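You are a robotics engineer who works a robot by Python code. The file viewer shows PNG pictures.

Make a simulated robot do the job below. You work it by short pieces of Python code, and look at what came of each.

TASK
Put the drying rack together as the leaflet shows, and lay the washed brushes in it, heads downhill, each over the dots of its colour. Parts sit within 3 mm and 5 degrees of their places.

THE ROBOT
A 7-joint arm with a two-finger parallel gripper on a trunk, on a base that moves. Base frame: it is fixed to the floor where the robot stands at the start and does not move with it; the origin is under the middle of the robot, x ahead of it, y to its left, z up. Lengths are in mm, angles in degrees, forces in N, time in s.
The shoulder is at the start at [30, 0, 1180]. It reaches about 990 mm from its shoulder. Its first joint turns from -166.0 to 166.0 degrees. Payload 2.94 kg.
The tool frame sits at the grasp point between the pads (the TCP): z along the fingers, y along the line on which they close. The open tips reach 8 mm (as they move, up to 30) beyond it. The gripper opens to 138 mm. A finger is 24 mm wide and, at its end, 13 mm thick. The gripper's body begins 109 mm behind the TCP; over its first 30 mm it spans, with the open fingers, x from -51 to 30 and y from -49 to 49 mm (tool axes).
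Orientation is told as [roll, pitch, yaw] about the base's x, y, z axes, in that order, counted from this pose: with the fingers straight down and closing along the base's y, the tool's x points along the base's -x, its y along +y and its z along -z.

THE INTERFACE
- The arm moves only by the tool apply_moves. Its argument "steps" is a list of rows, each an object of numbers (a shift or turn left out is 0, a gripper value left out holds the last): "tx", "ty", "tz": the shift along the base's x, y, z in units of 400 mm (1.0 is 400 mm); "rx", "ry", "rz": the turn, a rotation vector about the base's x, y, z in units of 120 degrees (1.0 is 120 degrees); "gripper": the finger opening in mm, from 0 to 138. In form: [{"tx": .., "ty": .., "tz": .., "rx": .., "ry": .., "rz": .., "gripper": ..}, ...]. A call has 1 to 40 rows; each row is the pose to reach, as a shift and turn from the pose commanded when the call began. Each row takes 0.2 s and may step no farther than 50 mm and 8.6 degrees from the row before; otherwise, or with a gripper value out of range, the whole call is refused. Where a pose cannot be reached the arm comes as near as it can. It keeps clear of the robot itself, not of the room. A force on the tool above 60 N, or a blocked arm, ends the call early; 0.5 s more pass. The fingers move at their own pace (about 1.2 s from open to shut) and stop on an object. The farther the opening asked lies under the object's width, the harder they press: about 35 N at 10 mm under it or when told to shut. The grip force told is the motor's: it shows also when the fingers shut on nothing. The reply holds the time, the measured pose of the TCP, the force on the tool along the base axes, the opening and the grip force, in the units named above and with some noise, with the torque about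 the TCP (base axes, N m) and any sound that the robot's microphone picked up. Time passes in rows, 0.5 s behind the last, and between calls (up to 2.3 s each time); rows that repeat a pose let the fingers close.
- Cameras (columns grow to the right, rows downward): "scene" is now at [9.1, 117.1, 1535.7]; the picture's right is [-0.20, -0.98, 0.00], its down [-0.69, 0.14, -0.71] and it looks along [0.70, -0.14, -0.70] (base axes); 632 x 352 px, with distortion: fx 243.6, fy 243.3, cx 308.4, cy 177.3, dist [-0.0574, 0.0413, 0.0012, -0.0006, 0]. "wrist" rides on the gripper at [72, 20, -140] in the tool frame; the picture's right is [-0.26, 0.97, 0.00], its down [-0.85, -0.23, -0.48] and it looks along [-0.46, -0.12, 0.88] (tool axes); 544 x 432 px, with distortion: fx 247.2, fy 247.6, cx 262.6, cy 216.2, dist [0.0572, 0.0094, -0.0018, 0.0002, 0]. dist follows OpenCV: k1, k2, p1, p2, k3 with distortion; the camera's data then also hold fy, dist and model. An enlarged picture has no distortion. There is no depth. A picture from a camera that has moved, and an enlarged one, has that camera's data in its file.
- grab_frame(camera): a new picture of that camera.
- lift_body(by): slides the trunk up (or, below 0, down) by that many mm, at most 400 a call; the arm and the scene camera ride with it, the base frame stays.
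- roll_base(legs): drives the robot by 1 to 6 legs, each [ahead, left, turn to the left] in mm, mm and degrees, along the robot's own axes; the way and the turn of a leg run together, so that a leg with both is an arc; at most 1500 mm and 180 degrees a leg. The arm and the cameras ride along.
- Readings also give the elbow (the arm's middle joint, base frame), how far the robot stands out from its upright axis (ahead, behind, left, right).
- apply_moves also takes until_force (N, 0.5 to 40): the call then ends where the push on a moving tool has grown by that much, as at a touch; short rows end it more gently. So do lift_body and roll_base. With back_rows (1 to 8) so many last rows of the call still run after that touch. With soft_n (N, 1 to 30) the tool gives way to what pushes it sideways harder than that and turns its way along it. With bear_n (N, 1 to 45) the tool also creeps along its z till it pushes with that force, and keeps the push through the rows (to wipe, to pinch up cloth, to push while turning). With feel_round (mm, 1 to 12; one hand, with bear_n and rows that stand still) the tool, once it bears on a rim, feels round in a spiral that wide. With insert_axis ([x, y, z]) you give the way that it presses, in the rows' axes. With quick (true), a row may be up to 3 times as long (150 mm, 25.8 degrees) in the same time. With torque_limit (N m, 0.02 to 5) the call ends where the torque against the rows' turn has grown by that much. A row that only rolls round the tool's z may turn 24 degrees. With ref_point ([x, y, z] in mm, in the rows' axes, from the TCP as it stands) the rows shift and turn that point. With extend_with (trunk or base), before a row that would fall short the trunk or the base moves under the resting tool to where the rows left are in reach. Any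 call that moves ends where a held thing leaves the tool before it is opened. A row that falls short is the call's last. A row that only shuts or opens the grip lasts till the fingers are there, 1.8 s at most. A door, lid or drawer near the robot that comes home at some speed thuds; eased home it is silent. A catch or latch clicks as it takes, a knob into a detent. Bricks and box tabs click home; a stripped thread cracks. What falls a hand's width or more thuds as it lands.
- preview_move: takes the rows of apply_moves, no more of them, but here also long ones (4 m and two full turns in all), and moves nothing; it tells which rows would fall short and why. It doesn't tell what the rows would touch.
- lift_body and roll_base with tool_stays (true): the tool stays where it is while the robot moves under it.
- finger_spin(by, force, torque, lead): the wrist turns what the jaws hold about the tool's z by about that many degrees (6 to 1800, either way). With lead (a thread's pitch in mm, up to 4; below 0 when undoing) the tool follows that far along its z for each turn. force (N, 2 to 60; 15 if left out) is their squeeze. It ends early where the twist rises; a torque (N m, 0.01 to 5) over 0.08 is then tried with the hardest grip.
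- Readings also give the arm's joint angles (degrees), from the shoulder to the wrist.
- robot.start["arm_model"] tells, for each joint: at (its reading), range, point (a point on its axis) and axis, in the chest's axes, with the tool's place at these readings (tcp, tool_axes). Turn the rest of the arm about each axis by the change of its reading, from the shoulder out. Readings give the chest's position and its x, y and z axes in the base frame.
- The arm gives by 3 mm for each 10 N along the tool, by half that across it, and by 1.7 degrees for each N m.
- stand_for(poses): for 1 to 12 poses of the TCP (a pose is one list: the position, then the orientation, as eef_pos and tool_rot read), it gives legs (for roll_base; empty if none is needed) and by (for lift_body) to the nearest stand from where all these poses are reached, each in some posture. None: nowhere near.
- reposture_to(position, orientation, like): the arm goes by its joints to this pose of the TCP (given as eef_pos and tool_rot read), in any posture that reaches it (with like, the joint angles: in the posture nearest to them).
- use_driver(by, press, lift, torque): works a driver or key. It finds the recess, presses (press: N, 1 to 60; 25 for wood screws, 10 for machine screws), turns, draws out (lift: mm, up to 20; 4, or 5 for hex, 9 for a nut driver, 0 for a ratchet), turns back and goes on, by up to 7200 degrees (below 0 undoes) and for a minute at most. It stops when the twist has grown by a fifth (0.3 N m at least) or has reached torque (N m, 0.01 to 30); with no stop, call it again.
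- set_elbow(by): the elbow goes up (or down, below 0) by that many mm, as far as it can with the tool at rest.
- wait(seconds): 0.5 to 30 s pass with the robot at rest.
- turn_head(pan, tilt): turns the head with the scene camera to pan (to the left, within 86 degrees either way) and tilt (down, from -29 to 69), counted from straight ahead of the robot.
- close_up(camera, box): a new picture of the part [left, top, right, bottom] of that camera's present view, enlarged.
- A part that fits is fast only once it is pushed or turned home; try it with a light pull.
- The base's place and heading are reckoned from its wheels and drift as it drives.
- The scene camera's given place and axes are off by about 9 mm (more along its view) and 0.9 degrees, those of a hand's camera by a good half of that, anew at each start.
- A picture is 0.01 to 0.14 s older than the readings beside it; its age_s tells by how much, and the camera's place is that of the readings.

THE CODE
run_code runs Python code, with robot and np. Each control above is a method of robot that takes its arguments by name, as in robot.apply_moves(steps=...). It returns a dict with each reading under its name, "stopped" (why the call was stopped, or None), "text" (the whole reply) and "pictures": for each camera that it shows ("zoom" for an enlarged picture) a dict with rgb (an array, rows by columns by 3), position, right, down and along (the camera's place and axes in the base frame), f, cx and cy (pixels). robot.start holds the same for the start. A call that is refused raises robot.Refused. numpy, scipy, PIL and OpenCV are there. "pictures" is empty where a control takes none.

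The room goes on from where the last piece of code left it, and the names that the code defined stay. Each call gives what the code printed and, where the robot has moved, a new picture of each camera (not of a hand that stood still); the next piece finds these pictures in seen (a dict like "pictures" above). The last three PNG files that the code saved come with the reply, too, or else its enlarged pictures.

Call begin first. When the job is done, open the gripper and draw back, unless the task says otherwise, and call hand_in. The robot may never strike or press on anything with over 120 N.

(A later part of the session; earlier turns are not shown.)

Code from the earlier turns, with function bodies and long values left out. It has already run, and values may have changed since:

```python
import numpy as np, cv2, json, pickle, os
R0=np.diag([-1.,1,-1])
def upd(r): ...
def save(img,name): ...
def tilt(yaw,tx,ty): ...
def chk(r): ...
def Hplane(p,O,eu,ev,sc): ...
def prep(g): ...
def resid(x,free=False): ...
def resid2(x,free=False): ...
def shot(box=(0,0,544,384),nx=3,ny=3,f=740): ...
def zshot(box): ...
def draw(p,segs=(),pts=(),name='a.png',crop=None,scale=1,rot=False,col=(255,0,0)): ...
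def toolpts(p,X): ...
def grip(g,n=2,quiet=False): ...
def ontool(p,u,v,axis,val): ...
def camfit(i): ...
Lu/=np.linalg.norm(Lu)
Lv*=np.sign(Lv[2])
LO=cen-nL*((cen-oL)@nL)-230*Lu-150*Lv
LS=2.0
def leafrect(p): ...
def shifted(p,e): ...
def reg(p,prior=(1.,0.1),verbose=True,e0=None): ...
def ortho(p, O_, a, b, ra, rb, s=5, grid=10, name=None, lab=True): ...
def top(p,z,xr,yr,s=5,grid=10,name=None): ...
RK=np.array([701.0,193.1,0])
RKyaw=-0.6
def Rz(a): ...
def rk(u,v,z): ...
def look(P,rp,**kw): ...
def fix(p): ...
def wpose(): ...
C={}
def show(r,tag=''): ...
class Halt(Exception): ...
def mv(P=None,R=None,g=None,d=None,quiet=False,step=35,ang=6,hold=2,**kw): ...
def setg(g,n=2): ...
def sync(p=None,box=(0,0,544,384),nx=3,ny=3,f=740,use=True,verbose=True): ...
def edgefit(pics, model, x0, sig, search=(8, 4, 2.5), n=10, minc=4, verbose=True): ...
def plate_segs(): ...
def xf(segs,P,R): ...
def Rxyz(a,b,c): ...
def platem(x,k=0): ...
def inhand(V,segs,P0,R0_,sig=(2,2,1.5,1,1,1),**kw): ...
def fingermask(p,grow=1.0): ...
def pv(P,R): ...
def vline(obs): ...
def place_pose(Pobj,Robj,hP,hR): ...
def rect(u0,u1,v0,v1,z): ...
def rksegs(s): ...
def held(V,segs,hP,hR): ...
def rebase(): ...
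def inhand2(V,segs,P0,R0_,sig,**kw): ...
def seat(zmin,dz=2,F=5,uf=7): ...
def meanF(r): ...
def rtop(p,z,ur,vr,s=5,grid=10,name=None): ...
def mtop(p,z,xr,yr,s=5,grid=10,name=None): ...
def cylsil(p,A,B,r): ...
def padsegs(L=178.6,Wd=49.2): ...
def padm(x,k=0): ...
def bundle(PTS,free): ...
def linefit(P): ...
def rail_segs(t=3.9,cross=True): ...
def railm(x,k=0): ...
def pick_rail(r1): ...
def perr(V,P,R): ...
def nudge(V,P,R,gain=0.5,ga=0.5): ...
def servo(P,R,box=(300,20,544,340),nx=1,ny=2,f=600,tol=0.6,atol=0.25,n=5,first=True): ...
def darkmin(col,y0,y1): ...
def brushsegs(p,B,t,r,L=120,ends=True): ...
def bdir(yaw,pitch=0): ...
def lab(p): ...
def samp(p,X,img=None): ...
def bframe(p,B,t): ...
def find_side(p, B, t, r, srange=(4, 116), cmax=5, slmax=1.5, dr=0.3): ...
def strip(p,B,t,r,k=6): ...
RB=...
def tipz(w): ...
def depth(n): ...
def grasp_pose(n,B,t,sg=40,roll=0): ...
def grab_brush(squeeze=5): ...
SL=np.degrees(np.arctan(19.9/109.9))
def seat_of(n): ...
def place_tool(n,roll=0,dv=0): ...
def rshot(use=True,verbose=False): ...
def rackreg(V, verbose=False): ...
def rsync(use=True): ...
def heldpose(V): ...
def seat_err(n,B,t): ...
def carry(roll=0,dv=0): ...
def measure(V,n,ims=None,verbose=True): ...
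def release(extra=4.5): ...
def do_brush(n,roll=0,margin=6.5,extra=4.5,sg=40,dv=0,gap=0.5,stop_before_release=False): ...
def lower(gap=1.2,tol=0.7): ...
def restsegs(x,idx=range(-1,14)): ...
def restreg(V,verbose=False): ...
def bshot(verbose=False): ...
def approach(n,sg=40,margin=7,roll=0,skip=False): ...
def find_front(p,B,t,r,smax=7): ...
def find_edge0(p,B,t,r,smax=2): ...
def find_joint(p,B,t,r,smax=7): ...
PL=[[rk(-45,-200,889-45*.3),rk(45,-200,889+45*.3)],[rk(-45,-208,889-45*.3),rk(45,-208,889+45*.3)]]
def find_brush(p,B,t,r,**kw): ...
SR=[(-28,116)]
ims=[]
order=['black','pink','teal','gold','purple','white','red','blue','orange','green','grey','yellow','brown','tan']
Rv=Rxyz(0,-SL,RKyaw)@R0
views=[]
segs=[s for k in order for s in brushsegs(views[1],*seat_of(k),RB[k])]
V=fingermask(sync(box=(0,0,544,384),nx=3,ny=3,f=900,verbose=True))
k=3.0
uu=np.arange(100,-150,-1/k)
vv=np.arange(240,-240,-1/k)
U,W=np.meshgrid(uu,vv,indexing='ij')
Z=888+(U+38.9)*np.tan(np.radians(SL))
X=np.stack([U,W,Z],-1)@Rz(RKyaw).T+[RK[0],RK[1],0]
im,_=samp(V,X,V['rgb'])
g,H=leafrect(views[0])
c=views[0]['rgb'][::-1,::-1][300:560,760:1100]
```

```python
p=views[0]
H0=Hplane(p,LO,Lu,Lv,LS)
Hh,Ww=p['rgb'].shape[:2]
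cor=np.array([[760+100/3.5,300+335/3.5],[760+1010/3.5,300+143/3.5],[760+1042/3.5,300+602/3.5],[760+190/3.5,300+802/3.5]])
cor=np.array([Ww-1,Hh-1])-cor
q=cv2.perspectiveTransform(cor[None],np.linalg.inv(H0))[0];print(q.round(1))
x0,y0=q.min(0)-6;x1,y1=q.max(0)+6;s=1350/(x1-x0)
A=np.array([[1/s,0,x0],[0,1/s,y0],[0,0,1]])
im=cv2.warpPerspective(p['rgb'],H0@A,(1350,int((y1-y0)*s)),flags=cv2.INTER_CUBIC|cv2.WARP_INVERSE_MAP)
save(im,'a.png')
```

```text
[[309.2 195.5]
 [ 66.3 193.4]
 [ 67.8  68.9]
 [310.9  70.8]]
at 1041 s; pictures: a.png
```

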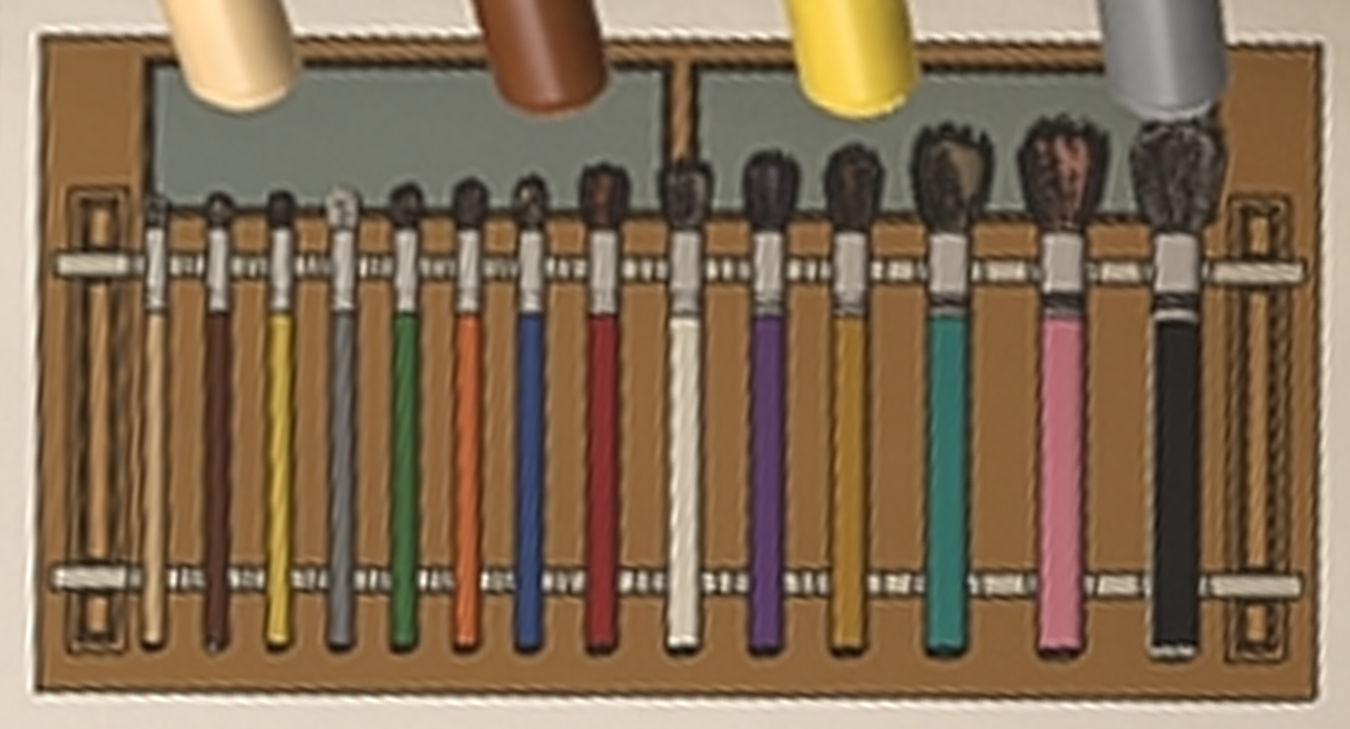

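```python
mv(rk(-130,-60,1130),Rxyz(0,-10,RKyaw)@R0)
upd(robot.wait(seconds=10))
V=fingermask(sync(box=(0,0,544,384),nx=3,ny=3,f=900,verbose=True))
for k in order:
    try: measure(V,k)
    except Exception as e: print(k,e)
draw(V,name='a.png',rot=True,scale=0.8)
mv(rk(-170,-300,1150),Rxyz(0,0,RKyaw)@R0)
z=robot.close_up(camera='scene',box=[200,70,420,250])
save(z['pictures']['zoom']['rgb'],'b.png')
```

```text
cmd [ 570.4  134.5 1130. ] read [ 570.9  134.7 1131.1] [ 0.  -9.6 -0.6] F [1.2, -0.3, -0.5] T [0.02, -0.05, 0.02] w 138.0 gf 0.0 elb [260, -49, 1539] 
  >> mean force: [-0.3, 0.01, 0.13]
reg n 299 e [-1.15, -0.35, 0.39, 0.04, -0.08, -0.08] rms 0.04
sync d [ 0.65 -0.43  0.3 ] [ 0.15  0.36 -0.13]
  black   along -0.15 side -0.65 / 0.12 r 8.15 (2.84, -0.15, 19.9)
  pink    along 0.40 side -0.73 / 0.01 r 7.95 (2.88, 0.4, 16.6)
  teal    along -0.50 side -0.55 / 0.06 r 7.25 (3.26, -0.5, 16.9)
  gold    along 0.05 side -0.37 / 0.03 r 5.98 (2.3, 0.05, 20.3)
  purple  along -0.40 side -0.42 / -0.03 r 5.80 (3.16, -0.4, 20.1)
  white   along -0.50 side -0.42 / 0.07 r 5.80 (2.52, -0.5, 11.2)
  red     along 0.45 side -0.41 / -0.02 r 5.30 (2.89, 0.45, 22.0)
  blue    along 0.25 side -0.36 / 0.03 r 4.53 (3.39, 0.25, 20.7)
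  orange  along -0.65 side -0.26 / 0.03 r 4.48 (2.72, -0.65, 21.3)
  green   along 0.55 side -0.31 / 0.08 r 4.35 (3.0, 0.55, 17.3)
  grey    along -0.10 side -0.26 / 0.03 r 4.30 (2.68, -0.1, 9.9)
  yellow  along 0.05 side -0.11 / 0.09 r 4.10 (2.74, 0.05, 21.8)
  brown   along 0.40 side -0.27 / 0.03 r 3.92 (2.96, 0.4, 17.7)
  tan     along -0.15 side -0.17 / 0.14 r 4.00 (2.66, -0.15, 12.0)
 cmd [ 527.9 -105.1 1150. ] read [ 526.2 -104.2 1148.3] [-0.1 -0.2 -0.5] F [0.5, 0.9, -0.1] T [-0.02, 0.0, -0.03] w 138.0 gf 0.1 elb [192, -100, 1543] 
  >> mean force: [0.41, -0.28, 0.3]
at 1057 s; pictures: scene, wrist, a.png, b.png
```

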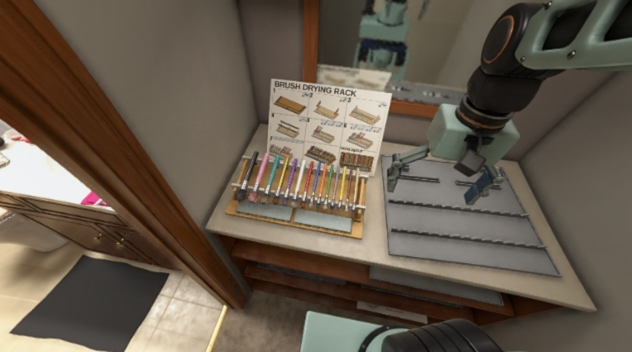

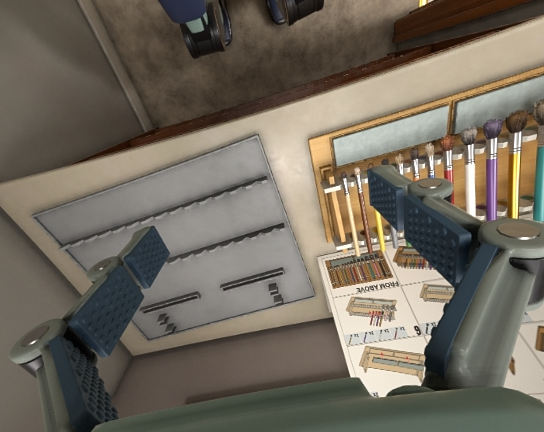

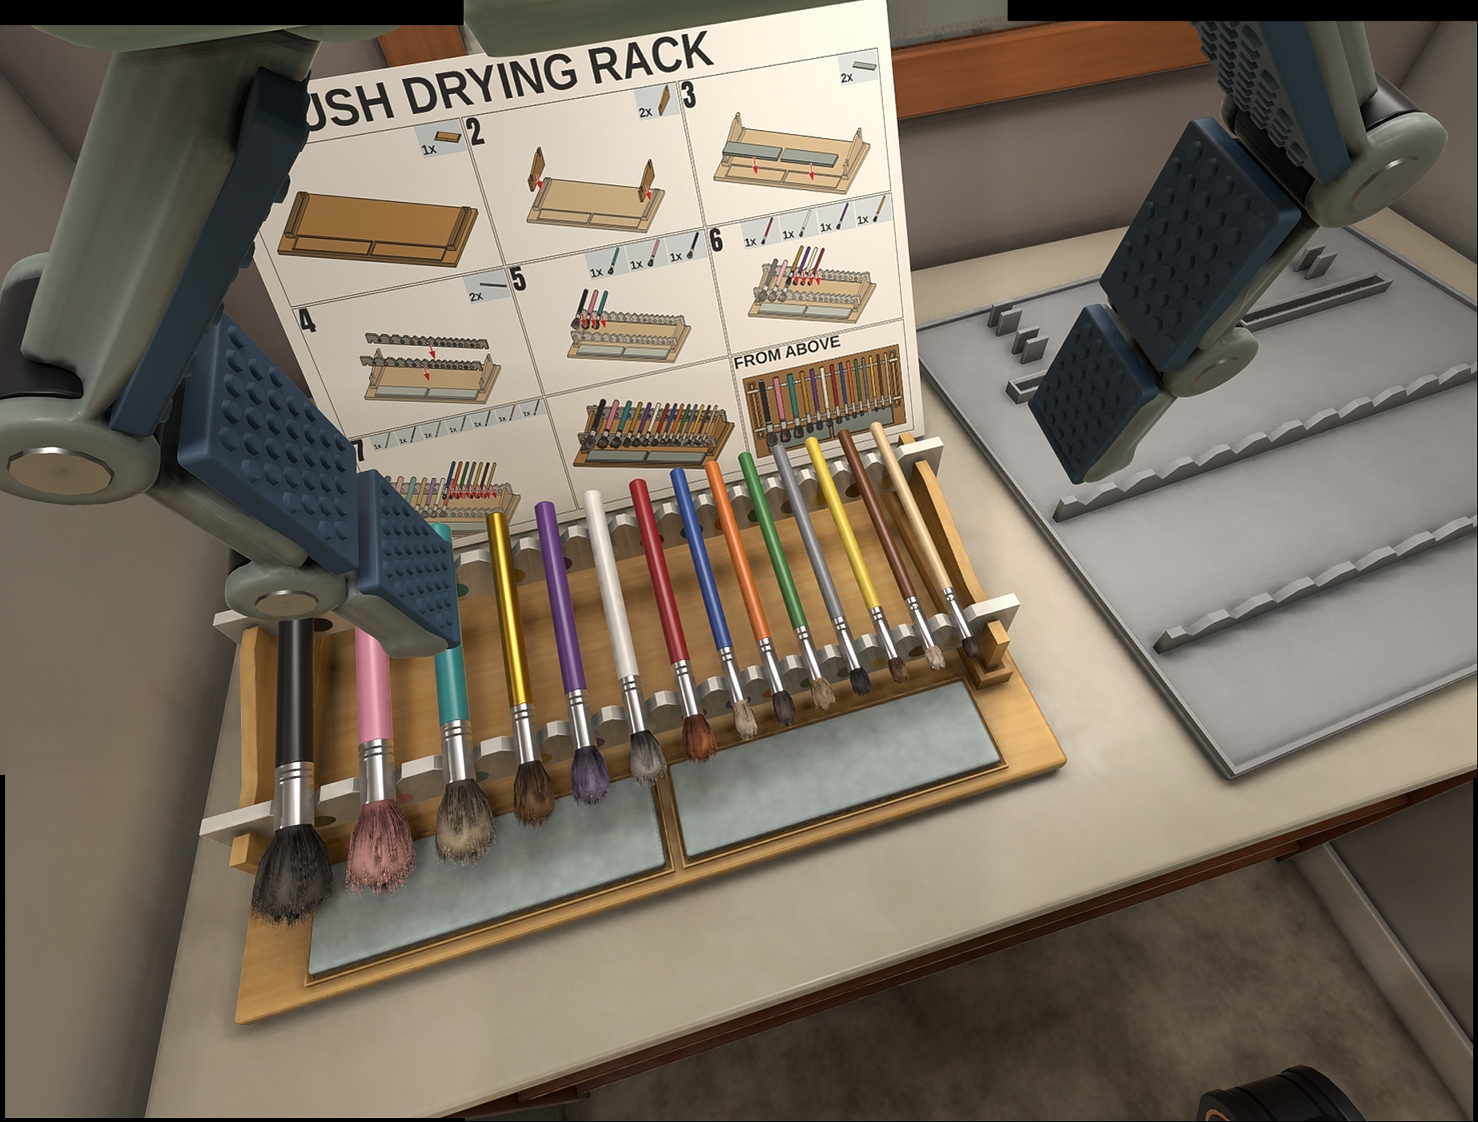

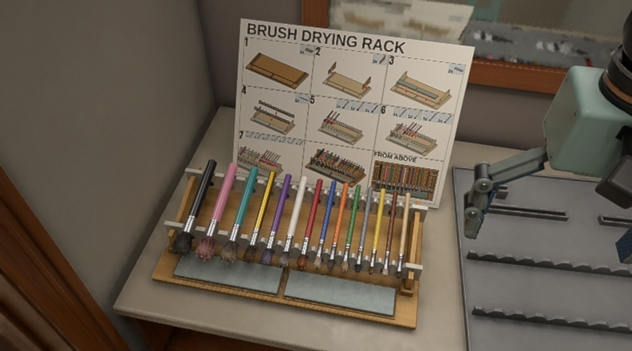

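Request:
hand_in()

```text
Handed in.
```

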